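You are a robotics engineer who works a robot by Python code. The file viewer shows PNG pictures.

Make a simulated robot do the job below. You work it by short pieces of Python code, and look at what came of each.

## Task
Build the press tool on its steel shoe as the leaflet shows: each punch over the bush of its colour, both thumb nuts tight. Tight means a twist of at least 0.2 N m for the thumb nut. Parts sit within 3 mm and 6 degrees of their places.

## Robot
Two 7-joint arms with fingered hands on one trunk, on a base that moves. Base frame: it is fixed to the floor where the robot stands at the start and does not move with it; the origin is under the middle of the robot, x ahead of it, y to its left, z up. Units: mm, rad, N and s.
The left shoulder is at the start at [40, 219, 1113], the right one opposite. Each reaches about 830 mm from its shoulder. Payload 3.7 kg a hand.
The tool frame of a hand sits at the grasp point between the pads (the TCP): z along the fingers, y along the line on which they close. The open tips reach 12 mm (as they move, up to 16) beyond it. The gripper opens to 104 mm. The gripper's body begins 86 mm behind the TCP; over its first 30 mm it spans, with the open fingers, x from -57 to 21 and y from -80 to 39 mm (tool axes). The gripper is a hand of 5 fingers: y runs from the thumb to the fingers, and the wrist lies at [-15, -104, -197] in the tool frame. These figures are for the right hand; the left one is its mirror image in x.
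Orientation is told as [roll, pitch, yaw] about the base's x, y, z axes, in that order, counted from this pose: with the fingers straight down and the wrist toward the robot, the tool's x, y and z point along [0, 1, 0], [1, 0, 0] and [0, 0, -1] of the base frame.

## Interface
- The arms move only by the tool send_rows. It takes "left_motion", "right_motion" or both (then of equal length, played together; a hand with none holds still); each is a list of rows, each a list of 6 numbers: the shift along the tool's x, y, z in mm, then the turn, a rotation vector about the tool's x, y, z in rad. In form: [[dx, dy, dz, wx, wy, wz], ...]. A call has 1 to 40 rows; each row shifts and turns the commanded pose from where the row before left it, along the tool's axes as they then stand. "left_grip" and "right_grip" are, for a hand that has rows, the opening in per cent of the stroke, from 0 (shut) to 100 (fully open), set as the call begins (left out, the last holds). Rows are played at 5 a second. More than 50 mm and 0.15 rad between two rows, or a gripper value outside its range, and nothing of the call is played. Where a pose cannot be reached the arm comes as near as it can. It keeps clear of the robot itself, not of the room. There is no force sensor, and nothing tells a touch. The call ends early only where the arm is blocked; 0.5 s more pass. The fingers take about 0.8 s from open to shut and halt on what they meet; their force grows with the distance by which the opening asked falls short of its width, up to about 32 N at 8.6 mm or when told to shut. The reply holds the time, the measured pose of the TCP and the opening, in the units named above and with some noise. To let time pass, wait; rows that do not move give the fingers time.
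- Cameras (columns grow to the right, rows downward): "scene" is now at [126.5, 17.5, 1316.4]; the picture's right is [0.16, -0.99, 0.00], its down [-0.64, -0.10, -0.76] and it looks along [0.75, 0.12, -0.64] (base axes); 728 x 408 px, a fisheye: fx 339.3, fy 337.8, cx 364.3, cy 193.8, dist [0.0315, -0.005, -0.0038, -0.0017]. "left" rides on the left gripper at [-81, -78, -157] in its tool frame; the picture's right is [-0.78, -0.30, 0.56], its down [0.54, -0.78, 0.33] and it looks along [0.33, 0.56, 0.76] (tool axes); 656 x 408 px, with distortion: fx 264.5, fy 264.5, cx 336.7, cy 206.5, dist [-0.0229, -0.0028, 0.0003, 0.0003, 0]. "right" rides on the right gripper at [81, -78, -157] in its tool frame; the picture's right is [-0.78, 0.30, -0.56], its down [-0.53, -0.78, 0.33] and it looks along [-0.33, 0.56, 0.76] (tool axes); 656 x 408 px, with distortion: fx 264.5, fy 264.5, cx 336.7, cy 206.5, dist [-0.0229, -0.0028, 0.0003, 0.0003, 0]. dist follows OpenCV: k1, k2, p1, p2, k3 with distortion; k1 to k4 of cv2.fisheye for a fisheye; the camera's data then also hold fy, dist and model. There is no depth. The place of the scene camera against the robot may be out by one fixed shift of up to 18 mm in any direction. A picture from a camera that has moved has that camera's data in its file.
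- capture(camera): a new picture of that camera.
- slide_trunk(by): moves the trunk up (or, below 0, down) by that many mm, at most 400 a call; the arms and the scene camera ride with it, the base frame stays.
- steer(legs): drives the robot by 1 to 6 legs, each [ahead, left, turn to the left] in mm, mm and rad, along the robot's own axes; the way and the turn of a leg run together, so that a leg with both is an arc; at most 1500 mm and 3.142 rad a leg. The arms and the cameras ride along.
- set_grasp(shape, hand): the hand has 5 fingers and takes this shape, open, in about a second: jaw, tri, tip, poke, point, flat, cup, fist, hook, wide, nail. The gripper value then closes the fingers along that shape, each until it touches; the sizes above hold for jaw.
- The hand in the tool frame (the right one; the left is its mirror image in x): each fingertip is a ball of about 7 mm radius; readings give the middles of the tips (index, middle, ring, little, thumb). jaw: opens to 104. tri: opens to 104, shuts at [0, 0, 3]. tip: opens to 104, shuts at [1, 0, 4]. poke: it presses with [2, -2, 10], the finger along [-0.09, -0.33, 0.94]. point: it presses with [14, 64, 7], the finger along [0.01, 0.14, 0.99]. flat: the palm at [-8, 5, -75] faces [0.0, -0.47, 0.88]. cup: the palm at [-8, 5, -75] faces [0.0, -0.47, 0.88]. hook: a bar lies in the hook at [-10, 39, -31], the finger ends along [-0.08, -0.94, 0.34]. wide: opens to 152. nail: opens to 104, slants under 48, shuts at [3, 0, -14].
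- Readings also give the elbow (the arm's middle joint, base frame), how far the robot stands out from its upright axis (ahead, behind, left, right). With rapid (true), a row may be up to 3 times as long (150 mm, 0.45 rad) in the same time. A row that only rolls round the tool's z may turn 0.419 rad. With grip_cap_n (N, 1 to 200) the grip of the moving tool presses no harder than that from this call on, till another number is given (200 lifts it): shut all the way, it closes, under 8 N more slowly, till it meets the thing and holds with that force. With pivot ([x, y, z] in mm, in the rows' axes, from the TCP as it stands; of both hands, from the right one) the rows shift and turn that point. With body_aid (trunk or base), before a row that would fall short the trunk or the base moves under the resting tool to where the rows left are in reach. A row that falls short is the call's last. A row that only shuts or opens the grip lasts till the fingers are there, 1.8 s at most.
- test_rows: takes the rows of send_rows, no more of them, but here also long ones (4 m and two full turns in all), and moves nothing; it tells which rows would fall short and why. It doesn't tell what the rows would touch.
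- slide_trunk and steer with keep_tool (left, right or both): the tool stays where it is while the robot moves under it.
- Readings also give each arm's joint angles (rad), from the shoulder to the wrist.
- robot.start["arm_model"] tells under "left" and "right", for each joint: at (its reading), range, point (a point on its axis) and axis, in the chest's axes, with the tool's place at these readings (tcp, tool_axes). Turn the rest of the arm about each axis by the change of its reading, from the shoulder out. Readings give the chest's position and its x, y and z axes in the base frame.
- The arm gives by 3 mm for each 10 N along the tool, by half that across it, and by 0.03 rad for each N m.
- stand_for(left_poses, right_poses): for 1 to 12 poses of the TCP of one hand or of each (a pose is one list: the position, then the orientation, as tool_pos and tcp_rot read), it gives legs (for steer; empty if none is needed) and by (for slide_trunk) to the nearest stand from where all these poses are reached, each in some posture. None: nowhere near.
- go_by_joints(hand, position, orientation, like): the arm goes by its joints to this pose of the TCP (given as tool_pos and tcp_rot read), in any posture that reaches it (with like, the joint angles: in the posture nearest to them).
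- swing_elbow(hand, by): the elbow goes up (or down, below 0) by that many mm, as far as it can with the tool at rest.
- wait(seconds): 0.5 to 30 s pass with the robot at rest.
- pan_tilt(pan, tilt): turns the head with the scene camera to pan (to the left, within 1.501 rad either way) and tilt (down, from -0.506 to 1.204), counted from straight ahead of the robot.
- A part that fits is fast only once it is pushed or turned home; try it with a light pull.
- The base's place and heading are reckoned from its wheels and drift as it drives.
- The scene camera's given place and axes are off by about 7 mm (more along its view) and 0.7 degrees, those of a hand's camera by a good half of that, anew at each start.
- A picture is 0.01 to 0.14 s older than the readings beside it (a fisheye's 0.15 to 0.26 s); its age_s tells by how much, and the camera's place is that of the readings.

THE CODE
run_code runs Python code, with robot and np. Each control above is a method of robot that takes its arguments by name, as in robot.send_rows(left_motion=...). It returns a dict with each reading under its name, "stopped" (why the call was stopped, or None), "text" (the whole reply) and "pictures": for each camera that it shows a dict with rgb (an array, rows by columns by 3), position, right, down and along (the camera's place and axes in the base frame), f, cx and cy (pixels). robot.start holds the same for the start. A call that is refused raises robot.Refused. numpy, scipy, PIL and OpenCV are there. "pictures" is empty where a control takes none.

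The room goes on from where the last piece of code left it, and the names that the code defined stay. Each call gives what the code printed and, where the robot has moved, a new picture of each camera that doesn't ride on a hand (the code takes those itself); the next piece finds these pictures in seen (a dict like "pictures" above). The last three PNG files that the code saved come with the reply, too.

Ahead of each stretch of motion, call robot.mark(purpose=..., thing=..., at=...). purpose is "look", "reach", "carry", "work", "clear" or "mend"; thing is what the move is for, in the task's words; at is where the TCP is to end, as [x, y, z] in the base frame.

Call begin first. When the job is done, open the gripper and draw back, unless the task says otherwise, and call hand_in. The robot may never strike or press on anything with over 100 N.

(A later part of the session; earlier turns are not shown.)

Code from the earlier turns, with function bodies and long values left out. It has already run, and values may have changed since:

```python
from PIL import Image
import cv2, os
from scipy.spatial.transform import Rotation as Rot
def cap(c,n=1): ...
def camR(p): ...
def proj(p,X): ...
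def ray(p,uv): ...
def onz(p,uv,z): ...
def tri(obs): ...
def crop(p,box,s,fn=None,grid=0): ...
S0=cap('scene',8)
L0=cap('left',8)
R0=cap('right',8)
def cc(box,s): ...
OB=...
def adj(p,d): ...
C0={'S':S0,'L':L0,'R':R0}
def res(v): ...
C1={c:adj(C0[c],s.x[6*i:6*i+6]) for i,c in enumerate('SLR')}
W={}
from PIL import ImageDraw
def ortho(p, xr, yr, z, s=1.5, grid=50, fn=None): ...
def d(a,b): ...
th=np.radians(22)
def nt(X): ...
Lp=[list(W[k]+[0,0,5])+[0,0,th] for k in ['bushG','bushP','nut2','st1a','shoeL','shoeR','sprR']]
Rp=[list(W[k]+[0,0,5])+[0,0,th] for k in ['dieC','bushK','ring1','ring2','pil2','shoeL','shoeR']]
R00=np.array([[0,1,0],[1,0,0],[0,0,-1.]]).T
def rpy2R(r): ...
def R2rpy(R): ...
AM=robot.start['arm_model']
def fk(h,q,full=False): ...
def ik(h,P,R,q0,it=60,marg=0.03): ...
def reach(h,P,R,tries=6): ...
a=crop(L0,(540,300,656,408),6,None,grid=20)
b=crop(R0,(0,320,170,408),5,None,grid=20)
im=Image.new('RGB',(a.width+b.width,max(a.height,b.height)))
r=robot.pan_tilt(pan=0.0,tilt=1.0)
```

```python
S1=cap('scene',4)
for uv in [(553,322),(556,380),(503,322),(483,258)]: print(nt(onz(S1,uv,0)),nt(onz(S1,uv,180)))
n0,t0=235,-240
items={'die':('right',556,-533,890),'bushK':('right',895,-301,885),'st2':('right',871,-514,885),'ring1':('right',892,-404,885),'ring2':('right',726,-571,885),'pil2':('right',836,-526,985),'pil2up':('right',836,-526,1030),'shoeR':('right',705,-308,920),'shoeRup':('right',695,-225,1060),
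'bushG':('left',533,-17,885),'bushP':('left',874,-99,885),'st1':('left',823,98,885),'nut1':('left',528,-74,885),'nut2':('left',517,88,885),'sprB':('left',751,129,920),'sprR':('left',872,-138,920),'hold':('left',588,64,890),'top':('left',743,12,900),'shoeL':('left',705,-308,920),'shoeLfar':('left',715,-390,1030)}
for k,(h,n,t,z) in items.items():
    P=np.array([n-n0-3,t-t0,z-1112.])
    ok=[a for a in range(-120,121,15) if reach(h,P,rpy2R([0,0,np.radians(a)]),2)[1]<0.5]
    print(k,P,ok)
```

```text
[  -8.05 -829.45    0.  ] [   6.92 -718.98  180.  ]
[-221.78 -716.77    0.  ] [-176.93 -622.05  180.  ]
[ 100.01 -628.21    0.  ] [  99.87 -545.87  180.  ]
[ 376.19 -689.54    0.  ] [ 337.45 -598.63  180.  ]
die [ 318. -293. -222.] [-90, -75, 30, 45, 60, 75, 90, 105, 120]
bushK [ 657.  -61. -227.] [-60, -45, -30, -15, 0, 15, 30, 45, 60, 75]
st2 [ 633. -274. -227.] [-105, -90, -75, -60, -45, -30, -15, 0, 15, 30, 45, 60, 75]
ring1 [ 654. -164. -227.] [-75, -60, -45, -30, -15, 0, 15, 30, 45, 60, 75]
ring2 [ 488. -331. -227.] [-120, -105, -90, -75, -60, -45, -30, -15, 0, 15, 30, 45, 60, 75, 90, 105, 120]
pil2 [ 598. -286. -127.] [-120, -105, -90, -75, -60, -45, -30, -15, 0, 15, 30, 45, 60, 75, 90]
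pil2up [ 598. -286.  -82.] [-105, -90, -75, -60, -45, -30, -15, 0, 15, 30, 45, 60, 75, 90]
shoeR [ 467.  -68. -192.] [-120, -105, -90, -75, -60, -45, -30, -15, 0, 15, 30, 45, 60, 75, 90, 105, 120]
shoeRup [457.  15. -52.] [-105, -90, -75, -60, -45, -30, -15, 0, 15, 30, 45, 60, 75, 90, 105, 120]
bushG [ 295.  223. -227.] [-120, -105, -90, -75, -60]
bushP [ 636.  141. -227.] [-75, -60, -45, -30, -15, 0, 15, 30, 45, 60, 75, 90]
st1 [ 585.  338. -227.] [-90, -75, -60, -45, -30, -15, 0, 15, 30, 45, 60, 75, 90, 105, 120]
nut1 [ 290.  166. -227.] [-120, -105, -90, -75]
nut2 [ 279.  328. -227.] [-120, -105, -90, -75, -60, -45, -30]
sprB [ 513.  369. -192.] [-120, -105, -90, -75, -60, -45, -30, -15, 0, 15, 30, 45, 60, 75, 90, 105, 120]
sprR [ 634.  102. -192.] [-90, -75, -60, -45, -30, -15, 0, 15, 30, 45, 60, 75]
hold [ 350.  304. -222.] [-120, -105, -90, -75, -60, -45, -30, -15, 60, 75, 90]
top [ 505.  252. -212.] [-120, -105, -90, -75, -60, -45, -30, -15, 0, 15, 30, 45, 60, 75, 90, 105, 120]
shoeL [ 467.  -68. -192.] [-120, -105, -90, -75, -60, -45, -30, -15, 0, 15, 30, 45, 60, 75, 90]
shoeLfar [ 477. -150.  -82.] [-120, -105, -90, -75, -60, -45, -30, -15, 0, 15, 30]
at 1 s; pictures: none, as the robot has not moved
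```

```python
import time
n0,t0=222,-240
t_=time.time()
for up in [70,110]:
  print('up',up)
  for k,(h,n,t,z) in items.items():
    if k in ['pil2','ring2','sprB','top','shoeR']: continue
    P=np.array([n-n0-3,t-t0,z-1112.-up])
    ok=[a for a in range(-90,91,15) if reach(h,P,rpy2R([0,0,np.radians(a)]),2)[1]<0.5]
    print(k,P,ok)
print(time.time()-t_)
```

```text
up 70
die [ 331. -293. -292.] [-90, -75, -60, 15, 30, 45, 60, 75, 90]
bushK [ 670.  -61. -297.] [-45, -30, -15, 0, 15, 30, 45, 60]
st2 [ 646. -274. -297.] [-90, -75, -60, -45, -30, -15, 0, 15, 30, 45, 60]
ring1 [ 667. -164. -297.] [-60, -45, -30, -15, 0, 15, 30, 45, 60]
pil2up [ 611. -286. -152.] [-90, -75, -60, -45, -30, -15, 0, 15, 30, 45, 60, 75]
shoeRup [ 470.   15. -122.] [-90, -75, -60, -45, -30, -15, 0, 15, 30, 45, 60, 75, 90]
bushG [ 308.  223. -297.] [-90, -75, -60, -45, 60]
bushP [ 649.  141. -297.] [-75, -60, -45, -30, -15, 0, 15, 30, 45, 60, 75]
st1 [ 598.  338. -297.] [-75, -60, -45, -30, -15, 0, 15, 30, 45, 60, 75, 90]
nut1 [ 303.  166. -297.] [-90, -75, -60, 45]
nut2 [ 292.  328. -297.] [-90, -75, -60, -45, -30, -15, 75, 90]
sprR [ 647.  102. -262.] [-75, -60, -45, -30, -15, 0, 15, 30, 45, 60, 75]
hold [ 363.  304. -292.] [-90, -75, -60, -45, -30, -15, 0, 15, 30, 45, 60, 75, 90]
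shoeL [ 480.  -68. -262.] [-90, -75, -60, -45, -30, -15, 0, 15, 30, 45, 60, 75]
shoeLfar [ 490. -150. -152.] [-90, -75, -60, -45, -30, -15, 0, 15, 30]
up 110
die [ 331. -293. -332.] [-90, -75, -60, -45, -30, -15, 0, 15, 30, 45, 60, 75, 90]
bushK [ 670.  -61. -337.] [-45, -30, -15, 0, 15, 30, 45]
st2 [ 646. -274. -337.] [-90, -75, -60, -45, -30, -15, 0, 15, 30, 45, 60]
ring1 [ 667. -164. -337.] [-60, -45, -30, -15, 0, 15, 30, 45, 60]
pil2up [ 611. -286. -192.] [-90, -75, -60, -45, -30, -15, 0, 15, 30, 45, 60, 75]
shoeRup [ 470.   15. -162.] [-90, -75, -60, -45, -30, -15, 0, 15, 30, 45, 60, 75, 90]
bushG [ 308.  223. -337.] [-90, -75, -60, -45, -30, 45, 60]
bushP [ 649.  141. -337.] [-60, -45, -30, -15, 0, 15, 30, 45, 60]
st1 [ 598.  338. -337.] [-75, -60, -45, -30, -15, 0, 15, 30, 45, 60, 75, 90]
nut1 [ 303.  166. -337.] [-90, -75, -60, -45, 30, 45, 60]
nut2 [ 292.  328. -337.] [-90, -75, -60, -45, -30, -15, 0, 60, 75, 90]
sprR [ 647.  102. -302.] [-75, -60, -45, -30, -15, 0, 15, 30, 45, 60]
hold [ 363.  304. -332.] [-90, -75, -60, -45, -30, -15, 0, 15, 30, 45, 60, 75, 90]
shoeL [ 480.  -68. -302.] [-90, -75, -60, -45, -30, -15, 0, 15, 30, 45, 60, 75]
shoeLfar [ 490. -150. -192.] [-90, -75, -60, -45, -30, -15, 0, 15, 30]
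9.437647581100464
at 1 s; pictures: none, as the robot has not moved
```

```python
robot.mark(purpose='reach',thing='stand at the bench before the steel shoe',at=[783,-73,1119])
r=robot.steer(legs=[[265.4,-194.4,float(th)]])
print(r['stopped'],r['robot x, y, heading'])
r=robot.slide_trunk(by=100,keep_tool='both')
print(r['text'])
ST=r
S2=cap('scene',6);L2=cap('left',6);R2=cap('right',6)
crop(S2,(120,0,620,300),3,'a.png',grid=50);crop(L2,(0,0,656,408),2,'b.png',grid=50);crop(R2,(0,0,656,408),2,'c.png',grid=50)
```

```text
None [291.1, -137.1, 0.385]
clock: 5.9
left_tool_pos: [633.2, 316.5, 1139.1]
left_tcp_rot: [-0.002, 0.001, 0.388]
left_grip_width: 103.4
left_shape: jaw
left_fingertips: [[-6.1, 58.4, 3.5], [10.9, 59.5, 3.5], [27.9, 59.5, 0.1], [43.5, 57.5, -19.9], [0.1, -58.7, 1.2]]
left_joint angles: [1.155, 0.937, -0.56, 1.962, 1.073, -1.806, 0.665]
left_elbow: [326.1, 383.2, 1146.3]
right_tool_pos: [778.5, -69.1, 1117.7]
right_tcp_rot: [-0.001, 0.005, 0.383]
right_grip_width: 103.7
right_shape: jaw
right_fingertips: [[6.0, 58.0, 2.8], [-10.7, 59.0, 3.8], [-27.4, 58.8, 0.7], [-42.5, 56.9, -18.3], [0.6, -58.7, 1.4]]
right_joint angles: [1.51, 0.663, -1.127, 2.035, 1.068, -1.772, 1.197]
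right_elbow: [720.9, -393.4, 1202.7]
trunk travel left (down, up): [-450.0, 21.0]
robot x, y, heading: [291.2, -137.1, 0.385]
stands out: [564.0, 307.0, 549.0, 472.0]
chest position: [293.6, -133.7, 1210.6]
chest axes: [[0.9272, 0.3745, -0.0026], [-0.3745, 0.9272, -0.0007], [0.0022, 0.0016, 1.0]]
head pan, tilt: [0.0, 1.0]
at 6 s; pictures: scene, a.png, b.png, c.png
```

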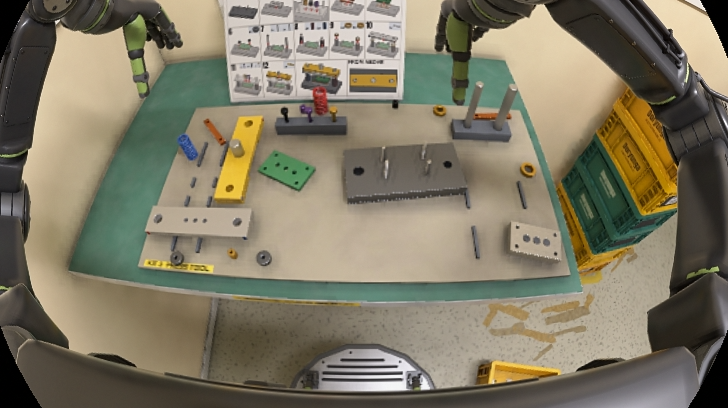

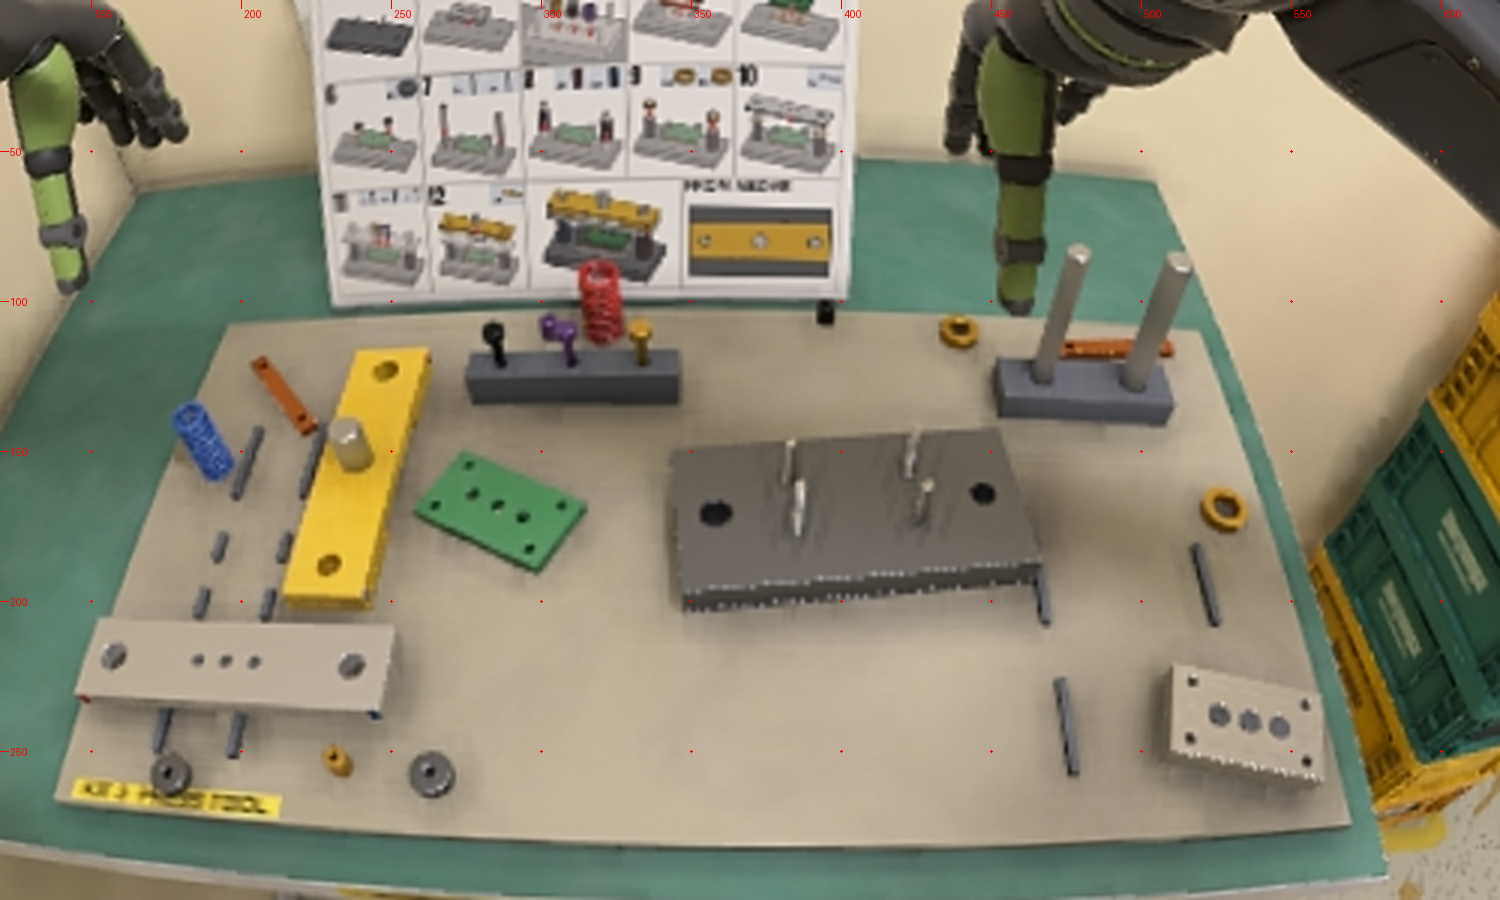

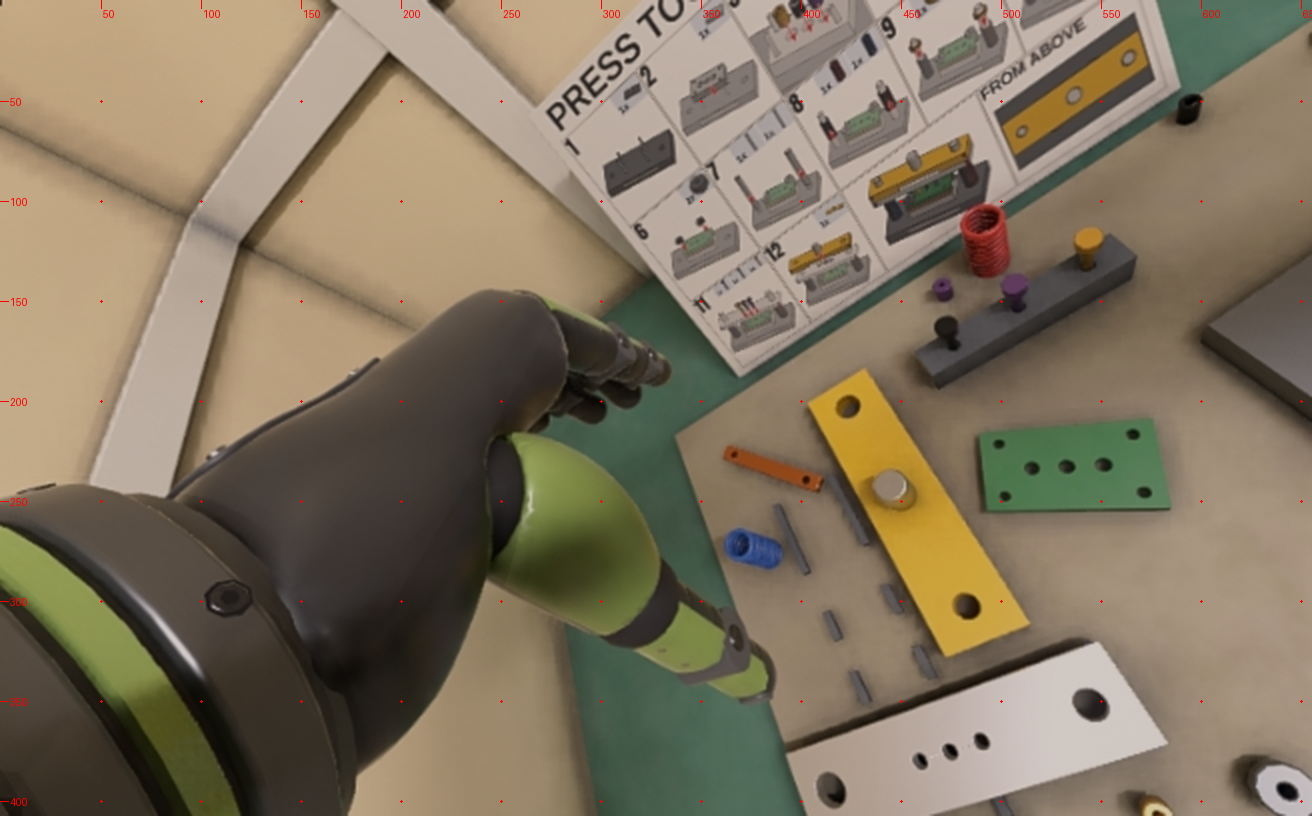

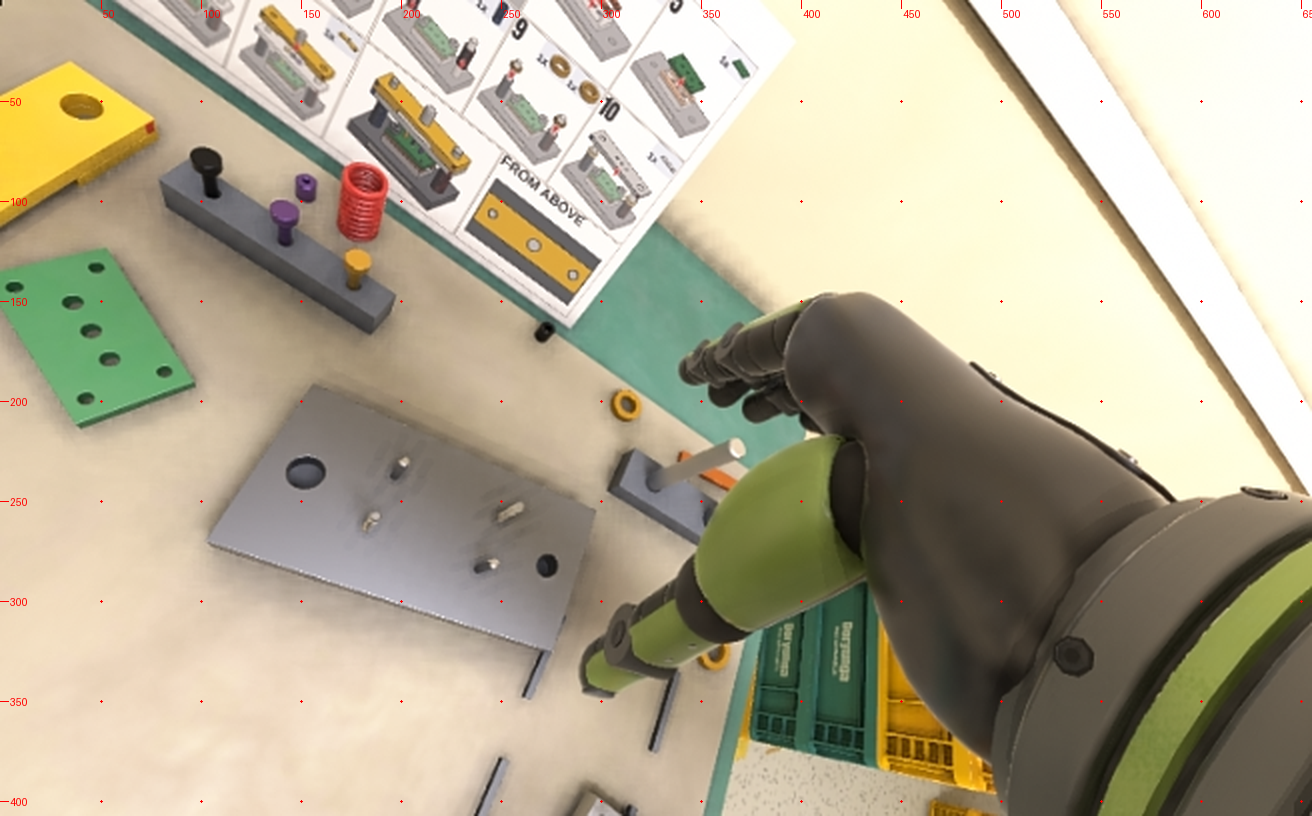

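```python
from scipy.ndimage import map_coordinates, gaussian_filter
RW=Rot.from_euler('z',-th).as_matrix()   # base -> bench
def toW(p):
    q=dict(p)
    for k in ['position','right','down','along']: q[k]=RW@np.array(p[k])
    return q
def pose(r,h): return RW@np.array(r[h+'_tool_pos']), RW@rpy2R(r[h+'_tcp_rot'])
for h,p,r in [('left',L0,robot.start),('right',R0,robot.start),('left',L2,ST),('right',R2,ST)]:
    P_,R_=pose(r,h); q=toW(p); print(h,R_.T@(q['position']-P_),(R_.T@camR(q)).T.ravel().round(3).tolist())
PIC={}
for k,p,st in [('S0',S0,0),('L0',L0,0),('R0',R0,0),('S1',S1,0),('S2',S2,1),('L2',L2,1),('R2',R2,1)]:
    PIC[k]=toW(p); PIC[k]['stand']=st; PIC[k]['id']=k
LM={k:RW@v for k,v in W.items()}
OBS={k:{c+'0':np.array(uv) for c,uv in o.items()} for k,o in OB.items()}
MOUNT={'scene':np.zeros(6),'left':np.zeros(6),'right':np.zeros(6)}; PERR={}; STAND=np.zeros(3)
def fix(p,m=None,e=None,stand=None):
    m=MOUNT[p['name']] if m is None else m
    e=PERR.get(p.get('id'),np.zeros(6)) if e is None else e
    stand=STAND if stand is None else stand
    R=p.get('_R')
    if R is None: R=p['_R']=camR(p)
    pos=p['position']+R@m[:3]+e[:3]; R=Rot.from_rotvec(e[3:]).as_matrix()@R@Rot.from_rotvec(m[3:]).as_matrix()
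    if p.get('stand',1)==0:
        Rs=Rot.from_euler('z',stand[2]).as_matrix(); pos=Rs@pos+[stand[0],stand[1],0]; R=Rs@R
    q=dict(p); q['position']=pos; q['right'],q['down'],q['along']=R.T; q.pop('_R'); return q
def G(k): return fix(PIC[k])
for c,i in [('scene','S'),('left','L'),('right','R')]:
    p=C0[i]; q=C1[i]; R=camR(p); MOUNT[c]=np.r_[R.T@(q['position']-p['position']),Rot.from_matrix(R.T@camR(q)).as_rotvec()]
def samp(p,X):
    uv=proj(p,X); im=p.get('rgbf',p['rgb'])
    return np.stack([map_coordinates(im[...,c].astype(float),[uv[:,1],uv[:,0]],order=3,mode='nearest',prefilter=True) for c in range(3)],1)
def patch(p,c,half,s):
    g=(np.arange(int(2*half*s))+.5)/s-half
    Y,X=np.meshgrid(-g,-g); uv=proj(p,np.c_[c[0]+X.ravel(),c[1]+Y.ravel(),np.full(X.size,c[2])]).reshape(X.shape+(2,)).astype(np.float32)
    return cv2.remap(p.get('rgbf',p['rgb']).astype(np.float32),uv[...,0],uv[...,1],cv2.INTER_LANCZOS4)
def fitcirc(p,c,r,search=4,dr=0.25,arc=None):
    # circle on plane z=c[2]; returns centre, radius, score
    s=5; half=r*(1+dr)+search+5; im=patch(p,c,half,s); im=gaussian_filter(im,(1,1,0))
    gy,gx=np.gradient(im,axis=(0,1)); a=np.linspace(0,2*np.pi,72,endpoint=False) if arc is None else np.radians(np.linspace(arc[0],arc[1],48))
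    ca,sn=np.cos(a),np.sin(a)   # angle from +x towards +y
    def sc(v,o=1):
        row=(half-(v[0]+v[2]*ca))*s-.5; col=(half-(v[1]+v[2]*sn))*s-.5
        g=np.stack([map_coordinates(gy[...,k],[row,col],order=1)*ca+map_coordinates(gx[...,k],[row,col],order=1)*sn for k in range(3)],1)
        return np.mean(np.sqrt(np.linalg.norm(g,axis=1)+1e-6))
    best=max(((sc((x,y,rr)),x,y,rr) for x in np.arange(-search,search+.1,1.) for y in np.arange(-search,search+.1,1.) for rr in ([r] if dr==0 else [r*(1-dr/2),r,r*(1+dr/2)])))
    from scipy.optimize import minimize
    f=(lambda v:-sc((v[0],v[1],r))) if dr==0 else (lambda v:-sc((v[0],v[1],np.clip(v[2],r*(1-dr),r*(1+dr)))))
    x0=np.array(best[1:]); o=minimize(f,x0,method='Nelder-Mead',options={'initial_simplex':np.r_[[x0],x0+np.eye(3)*.5],'xatol':.01,'fatol':1e-4})
    return np.array([c[0]+o.x[0],c[1]+o.x[1],c[2]]),(r if dr==0 else float(np.clip(o.x[2],r*(1-dr),r*(1+dr)))),-o.fun
def tile(ims,ncol,fn):
    w=max(i.width for i in ims);h=max(i.height for i in ims); nr=(len(ims)+ncol-1)//ncol
    o=Image.new('RGB',(w*min(ncol,len(ims)),h*nr))
    for k,i in enumerate(ims): o.paste(i,(w*(k%ncol),h*(k//ncol)))
    o.save(fn)
def showc(p,c,half,circs=(),size=200,label='',grid=0):
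    s=size/(2*half); im=Image.fromarray(np.clip(patch(p,c,half,s),0,255).astype(np.uint8)); d=ImageDraw.Draw(im)
    if grid:
        for x in np.arange(np.ceil((c[0]-half)/grid)*grid,c[0]+half,grid):
            d.text((1,(half-(x-c[0]))*s-5),'%g'%x,fill=(255,0,0))
            for y in np.arange(np.ceil((c[1]-half)/grid)*grid,c[1]+half,grid):
                a,b=(half-(y-c[1]))*s,(half-(x-c[0]))*s; d.ellipse([a-1,b-1,a+1,b+1],fill=(255,0,0))
        for y in np.arange(np.ceil((c[1]-half)/grid)*grid,c[1]+half,grid): d.text(((half-(y-c[1]))*s-10,size-12),'%g'%y,fill=(255,0,0))
    for X,r in circs:
        for a in np.linspace(0,2*np.pi,24,endpoint=False):
            x=(half-(X[1]+r*np.sin(a)-c[1]))*s; y=(half-(X[0]+r*np.cos(a)-c[0]))*s; d.ellipse([x-.7,y-.7,x+.7,y+.7],fill=(0,255,255))
    d.text((2,2),label,fill=(255,255,0)); return im
def inview(p,X,m=8):
    uv=proj(p,X)[0]; H,Wd=p['rgb'].shape[:2]
    return (X-p['position'])@p['along']>20 and m<uv[0]<Wd-m and m<uv[1]<H-m
RAD={'shoeL':8.5,'shoeR':7,'g1':3.3,'g2':3.3,'g3':3.3,'g4':3.3,'ga':4,'gb':4,'gc':4,'Yn':7.5,'Yf':9,'Hblue':7.5,'Hred':9,'Hc':4,'dieC':6.5,'dieFL':3.3,'dieFR':3.3}
for k in ['S2','L2','R2']:
    ims=[showc(G(k),LM[n],25,[(LM[n],RAD[n])],label=k+n) for n in RAD if inview(G(k),LM[n])]
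    tile(ims,6,k+'.png')
```

```text
left [ -81.74  -79.02 -157.12] [-0.775, -0.297, 0.558, 0.536, -0.777, 0.33, 0.336, 0.555, 0.761]
right [  79.37  -78.8  -154.76] [-0.775, 0.297, -0.558, -0.535, -0.778, 0.329, -0.337, 0.553, 0.762]
left [ -81.31  -77.66 -157.56] [-0.774, -0.299, 0.558, 0.539, -0.775, 0.332, 0.333, 0.557, 0.76]
right [  80.24  -79.1  -154.79] [-0.776, 0.296, -0.556, -0.535, -0.776, 0.335, -0.332, 0.558, 0.761]
at 6 s; pictures: S2.png, L2.png, R2.png
```

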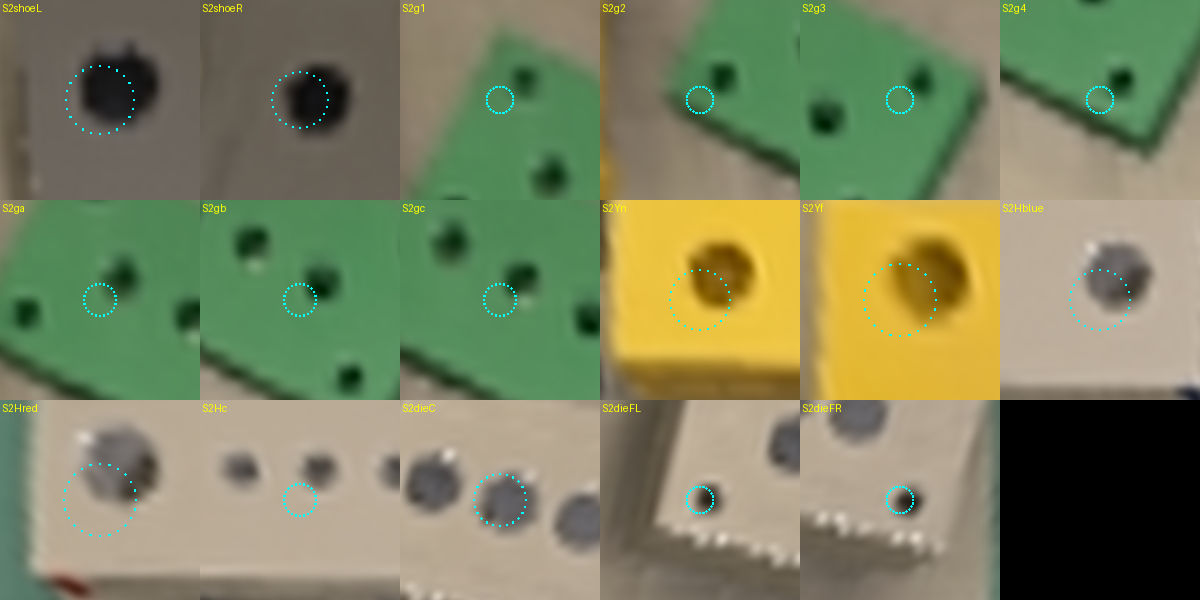

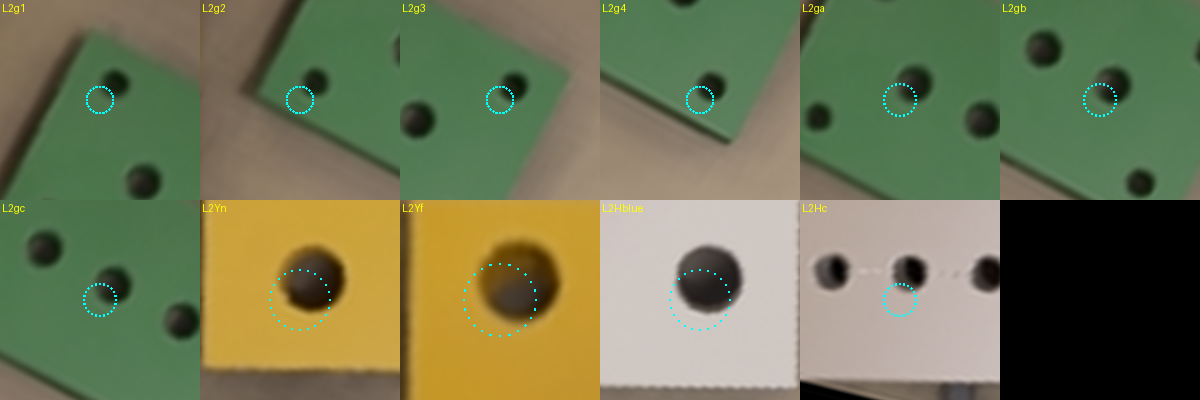

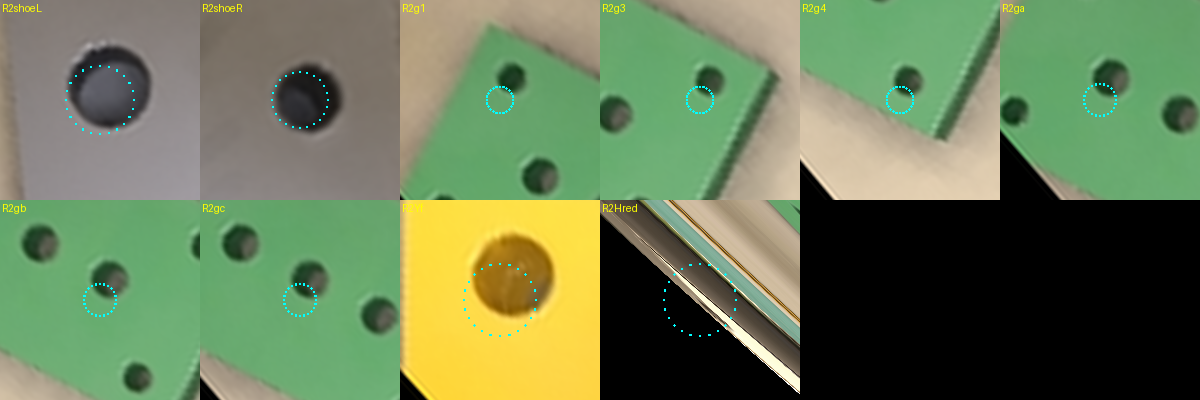

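```python
from scipy.sparse import lil_matrix
SIG={}
def BA(verbose=True):
    global STAND
    pk=list(PIC); ln=[n for n in OBS if len(OBS[n])>=2]; cams=['scene','left','right']
    x0=np.r_[np.concatenate([MOUNT[c] for c in cams]),STAND,np.concatenate([PERR.get(k,np.zeros(6)) for k in pk]),np.concatenate([LM[n] for n in ln])]
    o0=21; o1=o0+6*len(pk)
    per={k:[(i,OBS[n][k],SIG.get((n,k),0.5)) for i,n in enumerate(ln) if k in OBS[n]] for k in pk}
    idx={k:np.array([a[0] for a in v],int) for k,v in per.items()}; uvs={k:np.array([a[1] for a in v]) for k,v in per.items()}; sg={k:np.array([a[2] for a in v]) for k,v in per.items()}
    ms=np.r_[[8]*3,[.008]*3,[2.5]*3,[.005]*3,[2.5]*3,[.005]*3]
    def res(v):
        X=v[o1:].reshape(-1,3); r=[]
        for j,k in enumerate(pk):
            p=PIC[k]; c=cams.index(p['name']); e=v[o0+6*j:o0+6*j+6]
            if len(idx[k]):
                q=fix(p,v[6*c:6*c+6],e,v[18:21]); d=((proj(q,X[idx[k]])-uvs[k])/sg[k][:,None]).ravel(); r.append(np.sign(d)*np.sqrt(8*(np.sqrt(1+d*d/4)-1)))
            r.append(e/(np.r_[[.25]*3,[.0007]*3] if c else np.r_[[1.]*3,[.002]*3]))
        r.append(v[:18]/ms); r.append(v[18:21]/[20,20,.03]); return np.concatenate(r)
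    m=len(res(x0)); J=lil_matrix((m,len(x0)),dtype=int); row=0
    for j,k in enumerate(pk):
        c=cams.index(PIC[k]['name'])
        for i in idx[k]:
            J[row:row+2,6*c:6*c+6]=1; J[row:row+2,18:21]=1; J[row:row+2,o0+6*j:o0+6*j+6]=1; J[row:row+2,o1+3*i:o1+3*i+3]=1; row+=2
        for a in range(6): J[row+a,o0+6*j+a]=1
        row+=6
    for a in range(21): J[row+a,a]=1
    from scipy.optimize._numdiff import approx_derivative, group_columns
    J=J.tocsr(); grp=group_columns(J); v=x0.copy()
    for it in range(8):
        r=res(v); A=approx_derivative(res,v,method='2-point',abs_step=1e-5,sparsity=(J,grp),f0=r).toarray()
        H=A.T@A+1e-8*np.eye(len(v)); dv=-np.linalg.solve(H,A.T@r); v+=dv
        if np.abs(dv).max()<0.01: break
    cov=np.sqrt(np.diag(np.linalg.inv(H)))
    for i,c in enumerate(cams): MOUNT[c]=v[6*i:6*i+6]
    STAND=v[18:21]
    for j,k in enumerate(pk): PERR[k]=v[o0+6*j:o0+6*j+6]
    global LSD; LSD={}
    for i,n in enumerate(ln): LM[n]=v[o1+3*i:o1+3*i+3]; LSD[n]=cov[o1+3*i:o1+3*i+3]
    if verbose:
        u=np.array([1,1,1,1e3,1e3,1e3])
        for i,c in enumerate(cams): print(c,MOUNT[c]*u,'+-',cov[6*i:6*i+6]*u)
        print('stand',STAND*[1,1,1e3],'chi2',(res(v)**2).sum().round(),'dof',m-len(v))
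        for k in pk:
            if len(idx[k]):
                d=proj(G(k),np.array([LM[ln[i]] for i in idx[k]]))-uvs[k]; e=np.linalg.norm(d,axis=1)
                if verbose==2 or k in pk[-4:]: print(k,len(e),'rms %.2f'%np.sqrt((e**2).mean()),'perr',PERR[k]*u,[(ln[i],d_.round(1).tolist()) for i,d_,e_ in zip(idx[k],d,e) if e_>1.0])
def measure(k,names,search=2,off=(0,0,0),dr=.2,add=True,fn=None,sig=None):
    p=G(k); ims=[]; out={}
    for n in names:
        c=LM[n]+off
        if not inview(p,c): continue
        X,r,sc=fitcirc(p,c,RAD[n],search,dr); out[n]=(X,r,sc)
        if add: OBS.setdefault(n,{})[k]=proj(p,X)[0]; SIG[(n,k)]=sig or (0.3 if p['name']=='scene' else 0.2)
        ims.append(showc(p,X,max(12,r*2),[(X,r)],size=160,label='%s %s r%.1f'%(k,n,r)))
    if fn and ims: tile(ims,9,fn)
    return out,ims
RAD.update({'shoeL':10,'shoeR':8.3,'g1':3.6,'g2':3.6,'g3':3.6,'g4':3.6,'ga':4.6,'gb':4.6,'gc':4.6,'Yn':8.2,'Yf':10.2,'Hblue':8.2,'Hred':10.2,'Hc':4.5,'dieC':7.3,'dieFL':3.6,'dieFR':3.6})
allims=[]
for k,off in [('S2',(4,-5,0)),('L2',(4,-3,0)),('R2',(4,-2.5,0))]:
    o,ims=measure(k,[n for n in RAD if not (k=='R2' and n[0]=='H')],search=4,off=np.array(off)); allims+=ims
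tile(allims,9,'a.png'); BA(2)
allims=[]
for k in ['S0','S1','L0','R0']:
    o,ims=measure(k,[n for n in RAD if not (k=='L0' and n[:3]=='die')],search=2); allims+=ims
tile(allims,9,'b.png'); BA(2)
```

```text
scene [ 8.97 -3.97  6.38  3.96 -5.65  0.08] +- [2.56 3.08 3.25 3.51 3.65 3.43]
left [ 0.07  1.65  1.8  -2.42 -1.72  0.37] +- [2.12 1.91 1.87 2.98 3.32 3.12]
right [ 1.25  0.95 -1.65 -4.33  1.64 -0.34] +- [2.08 1.91 1.88 2.92 3.55 3.04]
stand [  5.19   4.34 -11.25] chi2 36.0 dof 169
S0 45 rms 0.24 perr [ 0.29 -0.46 -0.23 -0.18 -0.19 -0.7 ] []
L0 38 rms 0.16 perr [-0.13  0.   -0.04  0.03  0.38 -0.21] []
R0 34 rms 0.19 perr [ 0.11  0.03  0.04  0.1  -0.34  0.03] []
S2 17 rms 0.16 perr [-0.19  0.25  0.28  0.67  0.    0.84] []
L2 12 rms 0.07 perr [ 0.12  0.06  0.02  0.16 -0.34  0.25] []
R2 9 rms 0.09 perr [-0.1  -0.08 -0.02 -0.28  0.33 -0.08] []
scene [10.15 -1.89  2.52  4.35 -5.35 -0.9 ] +- [2.38 2.47 2.64 2.78 3.31 3.18]
left [-1.25  2.87  2.33 -0.25 -0.53  0.03] +- [2.01 1.82 1.83 2.72 2.83 2.95]
right [ 2.56  2.03 -0.92 -4.26  3.11 -1.04] +- [2.   1.78 1.81 2.6  3.25 2.85]
stand [  2.61   5.25 -10.75] chi2 254.0 dof 203
S0 45 rms 0.32 perr [ 0.45 -0.23 -0.73 -0.34 -0.46 -0.74] []
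L0 38 rms 0.16 perr [-0.18  0.01 -0.02  0.01  0.54 -0.32] []
R0 34 rms 0.17 perr [ 0.15  0.01 -0.02 -0.01 -0.39  0.02] []
S1 17 rms 1.31 perr [ 0.08 -0.07  1.11  1.09 -0.19  0.21] [('shoeL', [-0.0, -1.2]), ('shoeR', [1.7, 0.9]), ('g1', [2.2, -0.0]), ('g4', [-0.5, 1.1]), ('ga', [-0.7, 0.8]), ('Yf', [-1.6, 2.7]), ('Hblue', [1.0, -1.3])]
S2 17 rms 0.19 perr [-0.3  -0.   -0.29 -0.28  0.27  0.82] []
L2 12 rms 0.10 perr [ 0.17  0.09 -0.    0.21 -0.5   0.34] []
R2 9 rms 0.10 perr [-0.15 -0.09  0.03 -0.21  0.42 -0.07] []
at 6 s; pictures: a.png, b.png
```

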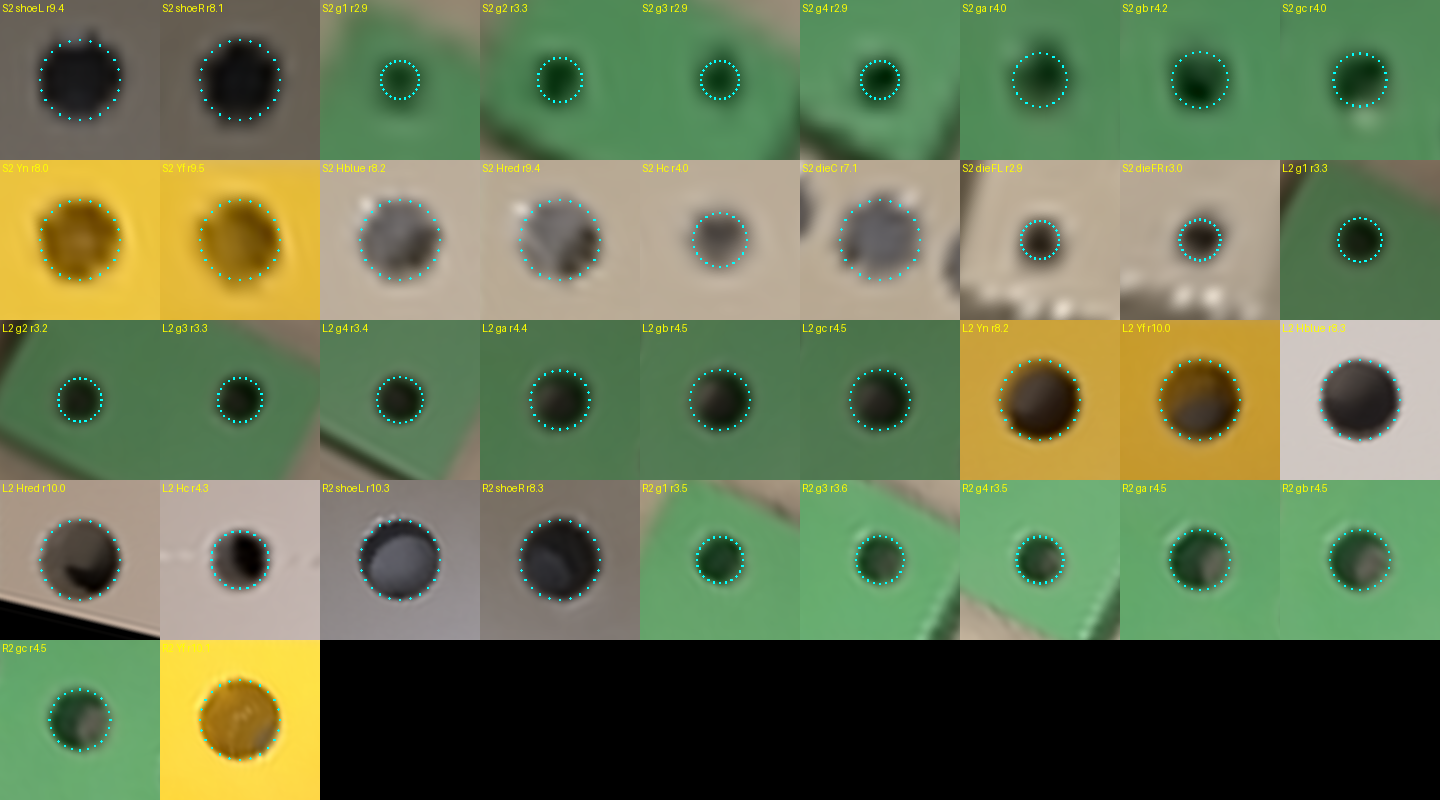

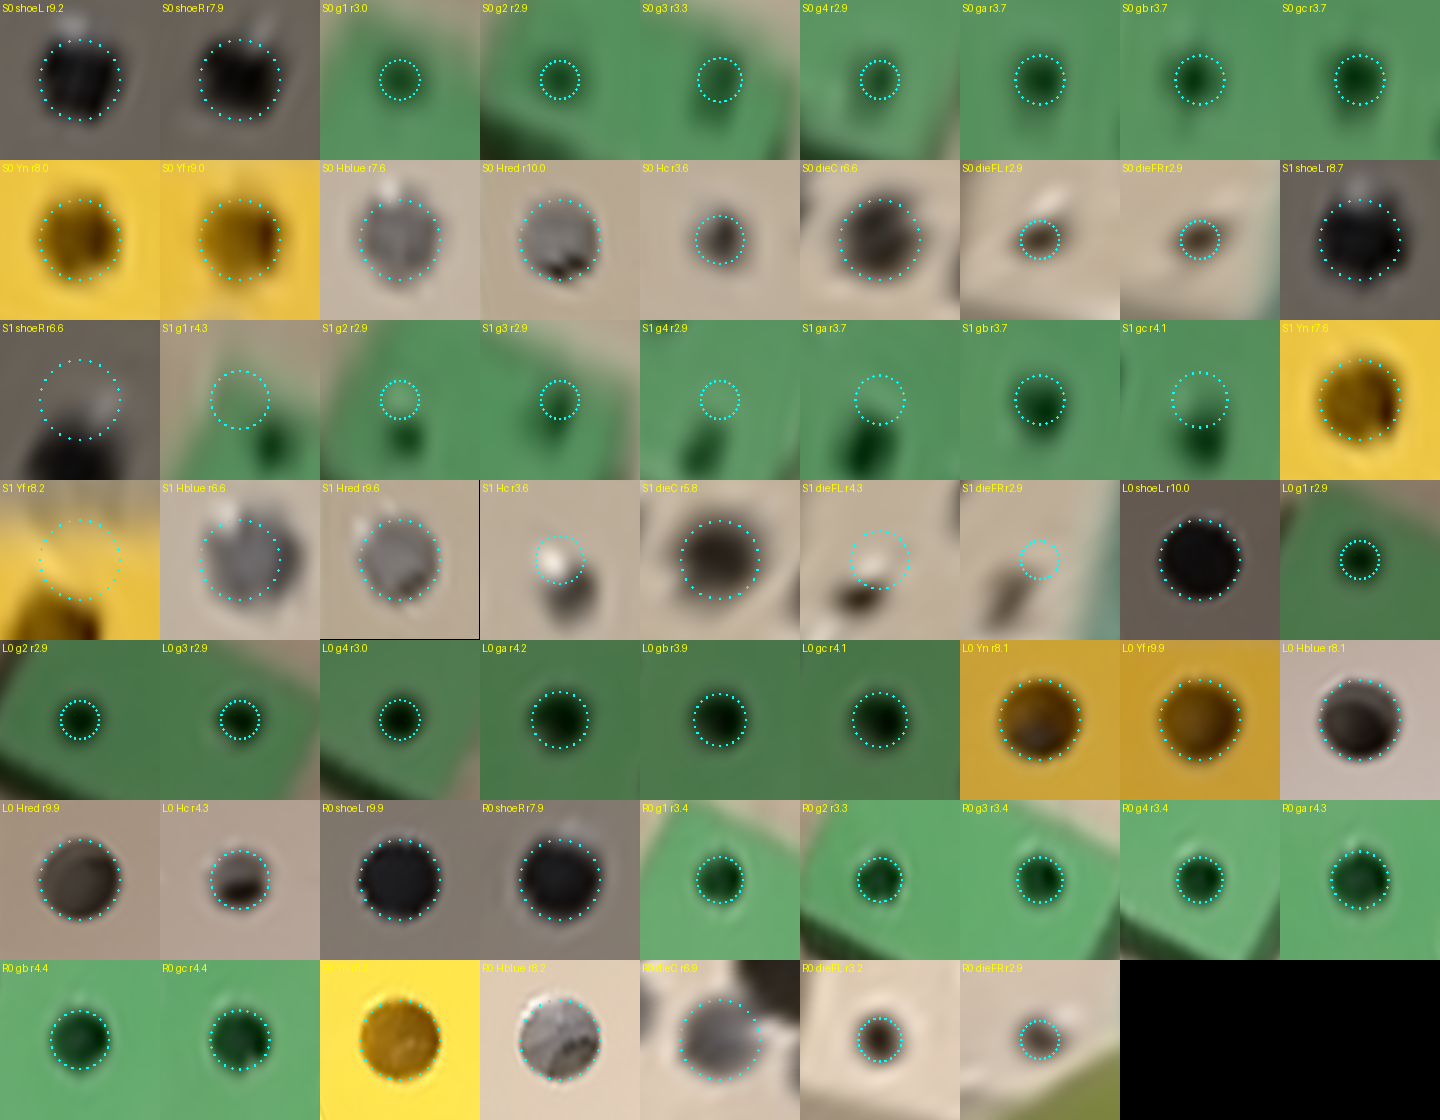

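```python
for n in OBS: OBS[n].pop('S1',None)
PIC.pop('S1'); BA(2)
for n in LM: print(n,LM[n],LSD[n])
def leaf(p,fn,box=(-330,95,0,320),s=4):
    o=np.array([929.,0,866]); up=np.array([1094-929,0,1117-866.]); up/=np.linalg.norm(up)
    T,U=np.meshgrid(np.arange(box[1],box[0],-1/s),np.arange(box[3],box[2],-1/s))
    X=o+U.ravel()[:,None]*up+T.ravel()[:,None]*np.array([0,1,0])
    uv=proj(p,X).reshape(T.shape+(2,)).astype(np.float32)
    im=cv2.remap(p['rgbf'].astype(np.float32),uv[...,0],uv[...,1],cv2.INTER_LANCZOS4); im=np.clip(im*255/np.percentile(im,98),0,255)
    Image.fromarray(im.astype(np.uint8)).save(fn)
leaf(G('L2'),'a.png'); leaf(G('R2'),'b.png')
```

```text
scene [ 8.75 -3.75  6.98  4.38 -5.28  0.28] +- [2.46 2.92 3.18 3.08 3.51 3.35]
left [ 0.39  1.74  1.69 -2.18 -0.87  0.2 ] +- [2.09 1.88 1.86 2.79 2.87 3.02]
right [ 1.27  0.58 -1.52 -5.34  1.14 -1.06] +- [2.07 1.88 1.86 2.65 3.35 2.93]
stand [  5.97   4.51 -11.87] chi2 57.0 dof 169
S0 45 rms 0.29 perr [ 0.4  -0.36 -0.2  -0.24 -0.17 -0.71] []
L0 38 rms 0.14 perr [-0.18 -0.03 -0.04 -0.06  0.56 -0.31] []
R0 34 rms 0.16 perr [ 0.16  0.05  0.01  0.18 -0.44  0.06] []
S2 17 rms 0.18 perr [-0.28  0.12  0.27  0.75 -0.    0.84] []
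L2 12 rms 0.08 perr [ 0.16  0.11  0.02  0.3  -0.47  0.34] []
R2 9 rms 0.09 perr [-0.14 -0.11  0.   -0.39  0.43 -0.1 ] []
shoeL [ 696.72 -228.58  893.82] [2.18 2.3  5.17]
shoeR [ 713.71 -393.26  893.39] [2.38 3.66 5.25]
shoe_bl [ 747.43 -199.17  893.22] [3.02 2.31 5.42]
shoe_fl [ 640.39 -209.92  895.56] [2.12 2.29 5.28]
shoe_fr [ 668.58 -424.86  888.44] [5.24 5.39 7.26]
studFL_b [ 684.21 -277.65  891.59] [2.48 2.78 5.42]
studFL_t [ 682.74 -275.79  941.32] [2.38 2.68 4.77]
studBR_b [ 728.4  -347.24  892.63] [2.97 3.49 5.5 ]
dowBL_b [ 720.5  -272.4   893.56] [2.83 2.81 5.49]
dowBL_t [ 718.68 -271.95  932.66] [2.7  2.69 4.91]
dowFR_b [ 690.79 -350.17  893.51] [2.67 3.59 5.57]
dowFR_t [ 692.01 -350.34  930.61] [2.57 3.42 4.98]
g1 [748.28 -65.58 880.16] [2.63 2.34 5.39]
g2 [715.41 -48.55 879.7 ] [2.37 2.42 5.39]
g3 [ 713.93 -131.26  880.04] [2.32 2.12 5.34]
g4 [ 681.17 -114.22  879.76] [2.11 2.14 5.34]
gc [714.76 -89.89 879.88] [2.34 2.22 5.36]
ga [723.73 -72.57 879.97] [2.42 2.3  5.37]
gb [ 705.76 -107.18  879.58] [2.27 2.16 5.35]
Yn [663.3   10.06 889.37] [2.05 2.81 5.28]
Yf [829.19   8.09 890.  ] [3.48 2.87 5.38]
Ysh [747.39   8.78 919.83] [3.78 2.88 5.63]
Hblue [592.62 -20.36 889.81] [1.85 2.57 5.21]
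Hred [594.8  145.54 890.49] [2.02 4.11 5.33]
Hc [593.72  62.61 890.5 ] [1.92 3.27 5.28]
nut1 [531.46 -75.37 884.69] [2.04 2.31 5.31]
nut2 [522.65  86.57 884.6 ] [2.25 3.56 5.59]
bushG [537.5  -18.79 886.84] [2.04 2.63 5.3 ]
pG [ 818.74 -177.04  932.81] [3.77 2.23 4.97]
pP [ 821.09 -129.33  931.22] [4.68 2.48 5.52]
pGb [ 823.17 -178.68  897.47] [3.93 2.3  5.46]
pPb [ 824.26 -129.74  896.57] [3.93 2.24 5.47]
pKb [823.53 -80.21 899.55] [4.91 2.53 6.05]
bushK [ 894.37 -306.05  879.35] [5.05 3.32 5.86]
ring1 [ 888.54 -407.3   872.99] [11.91  6.46  9.52]
ring2 [ 722.08 -571.72  874.19] [7.72 9.16 8.8 ]
pil1 [ 833.05 -459.08  994.79] [13.64  8.92  8.36]
pil2 [ 828.5  -526.58  997.15] [15.25 11.88  9.18]
dieFL [ 545.   -493.04  892.66] [2.34 4.91 5.6 ]
dieFR [ 526.2  -564.28  893.15] [2.49 5.79 5.68]
dieC [ 553.46 -533.54  892.44] [2.39 5.42 5.67]
st1a [854.17 118.17 877.33] [6.28 4.17 7.01]
st1b [799.03  68.68 876.73] [4.88 3.52 6.55]
matFL [503.89 176.47 869.81] [2.45 4.55 5.82]
sprB [756.5  125.39 930.82] [4.22 4.07 5.73]
sprR [ 872.49 -141.89  933.3 ] [5.69 2.66 5.73]
bushP [ 874.78 -103.74  890.51] [5.86 2.61 6.36]
at 6 s; pictures: a.png, b.png
```

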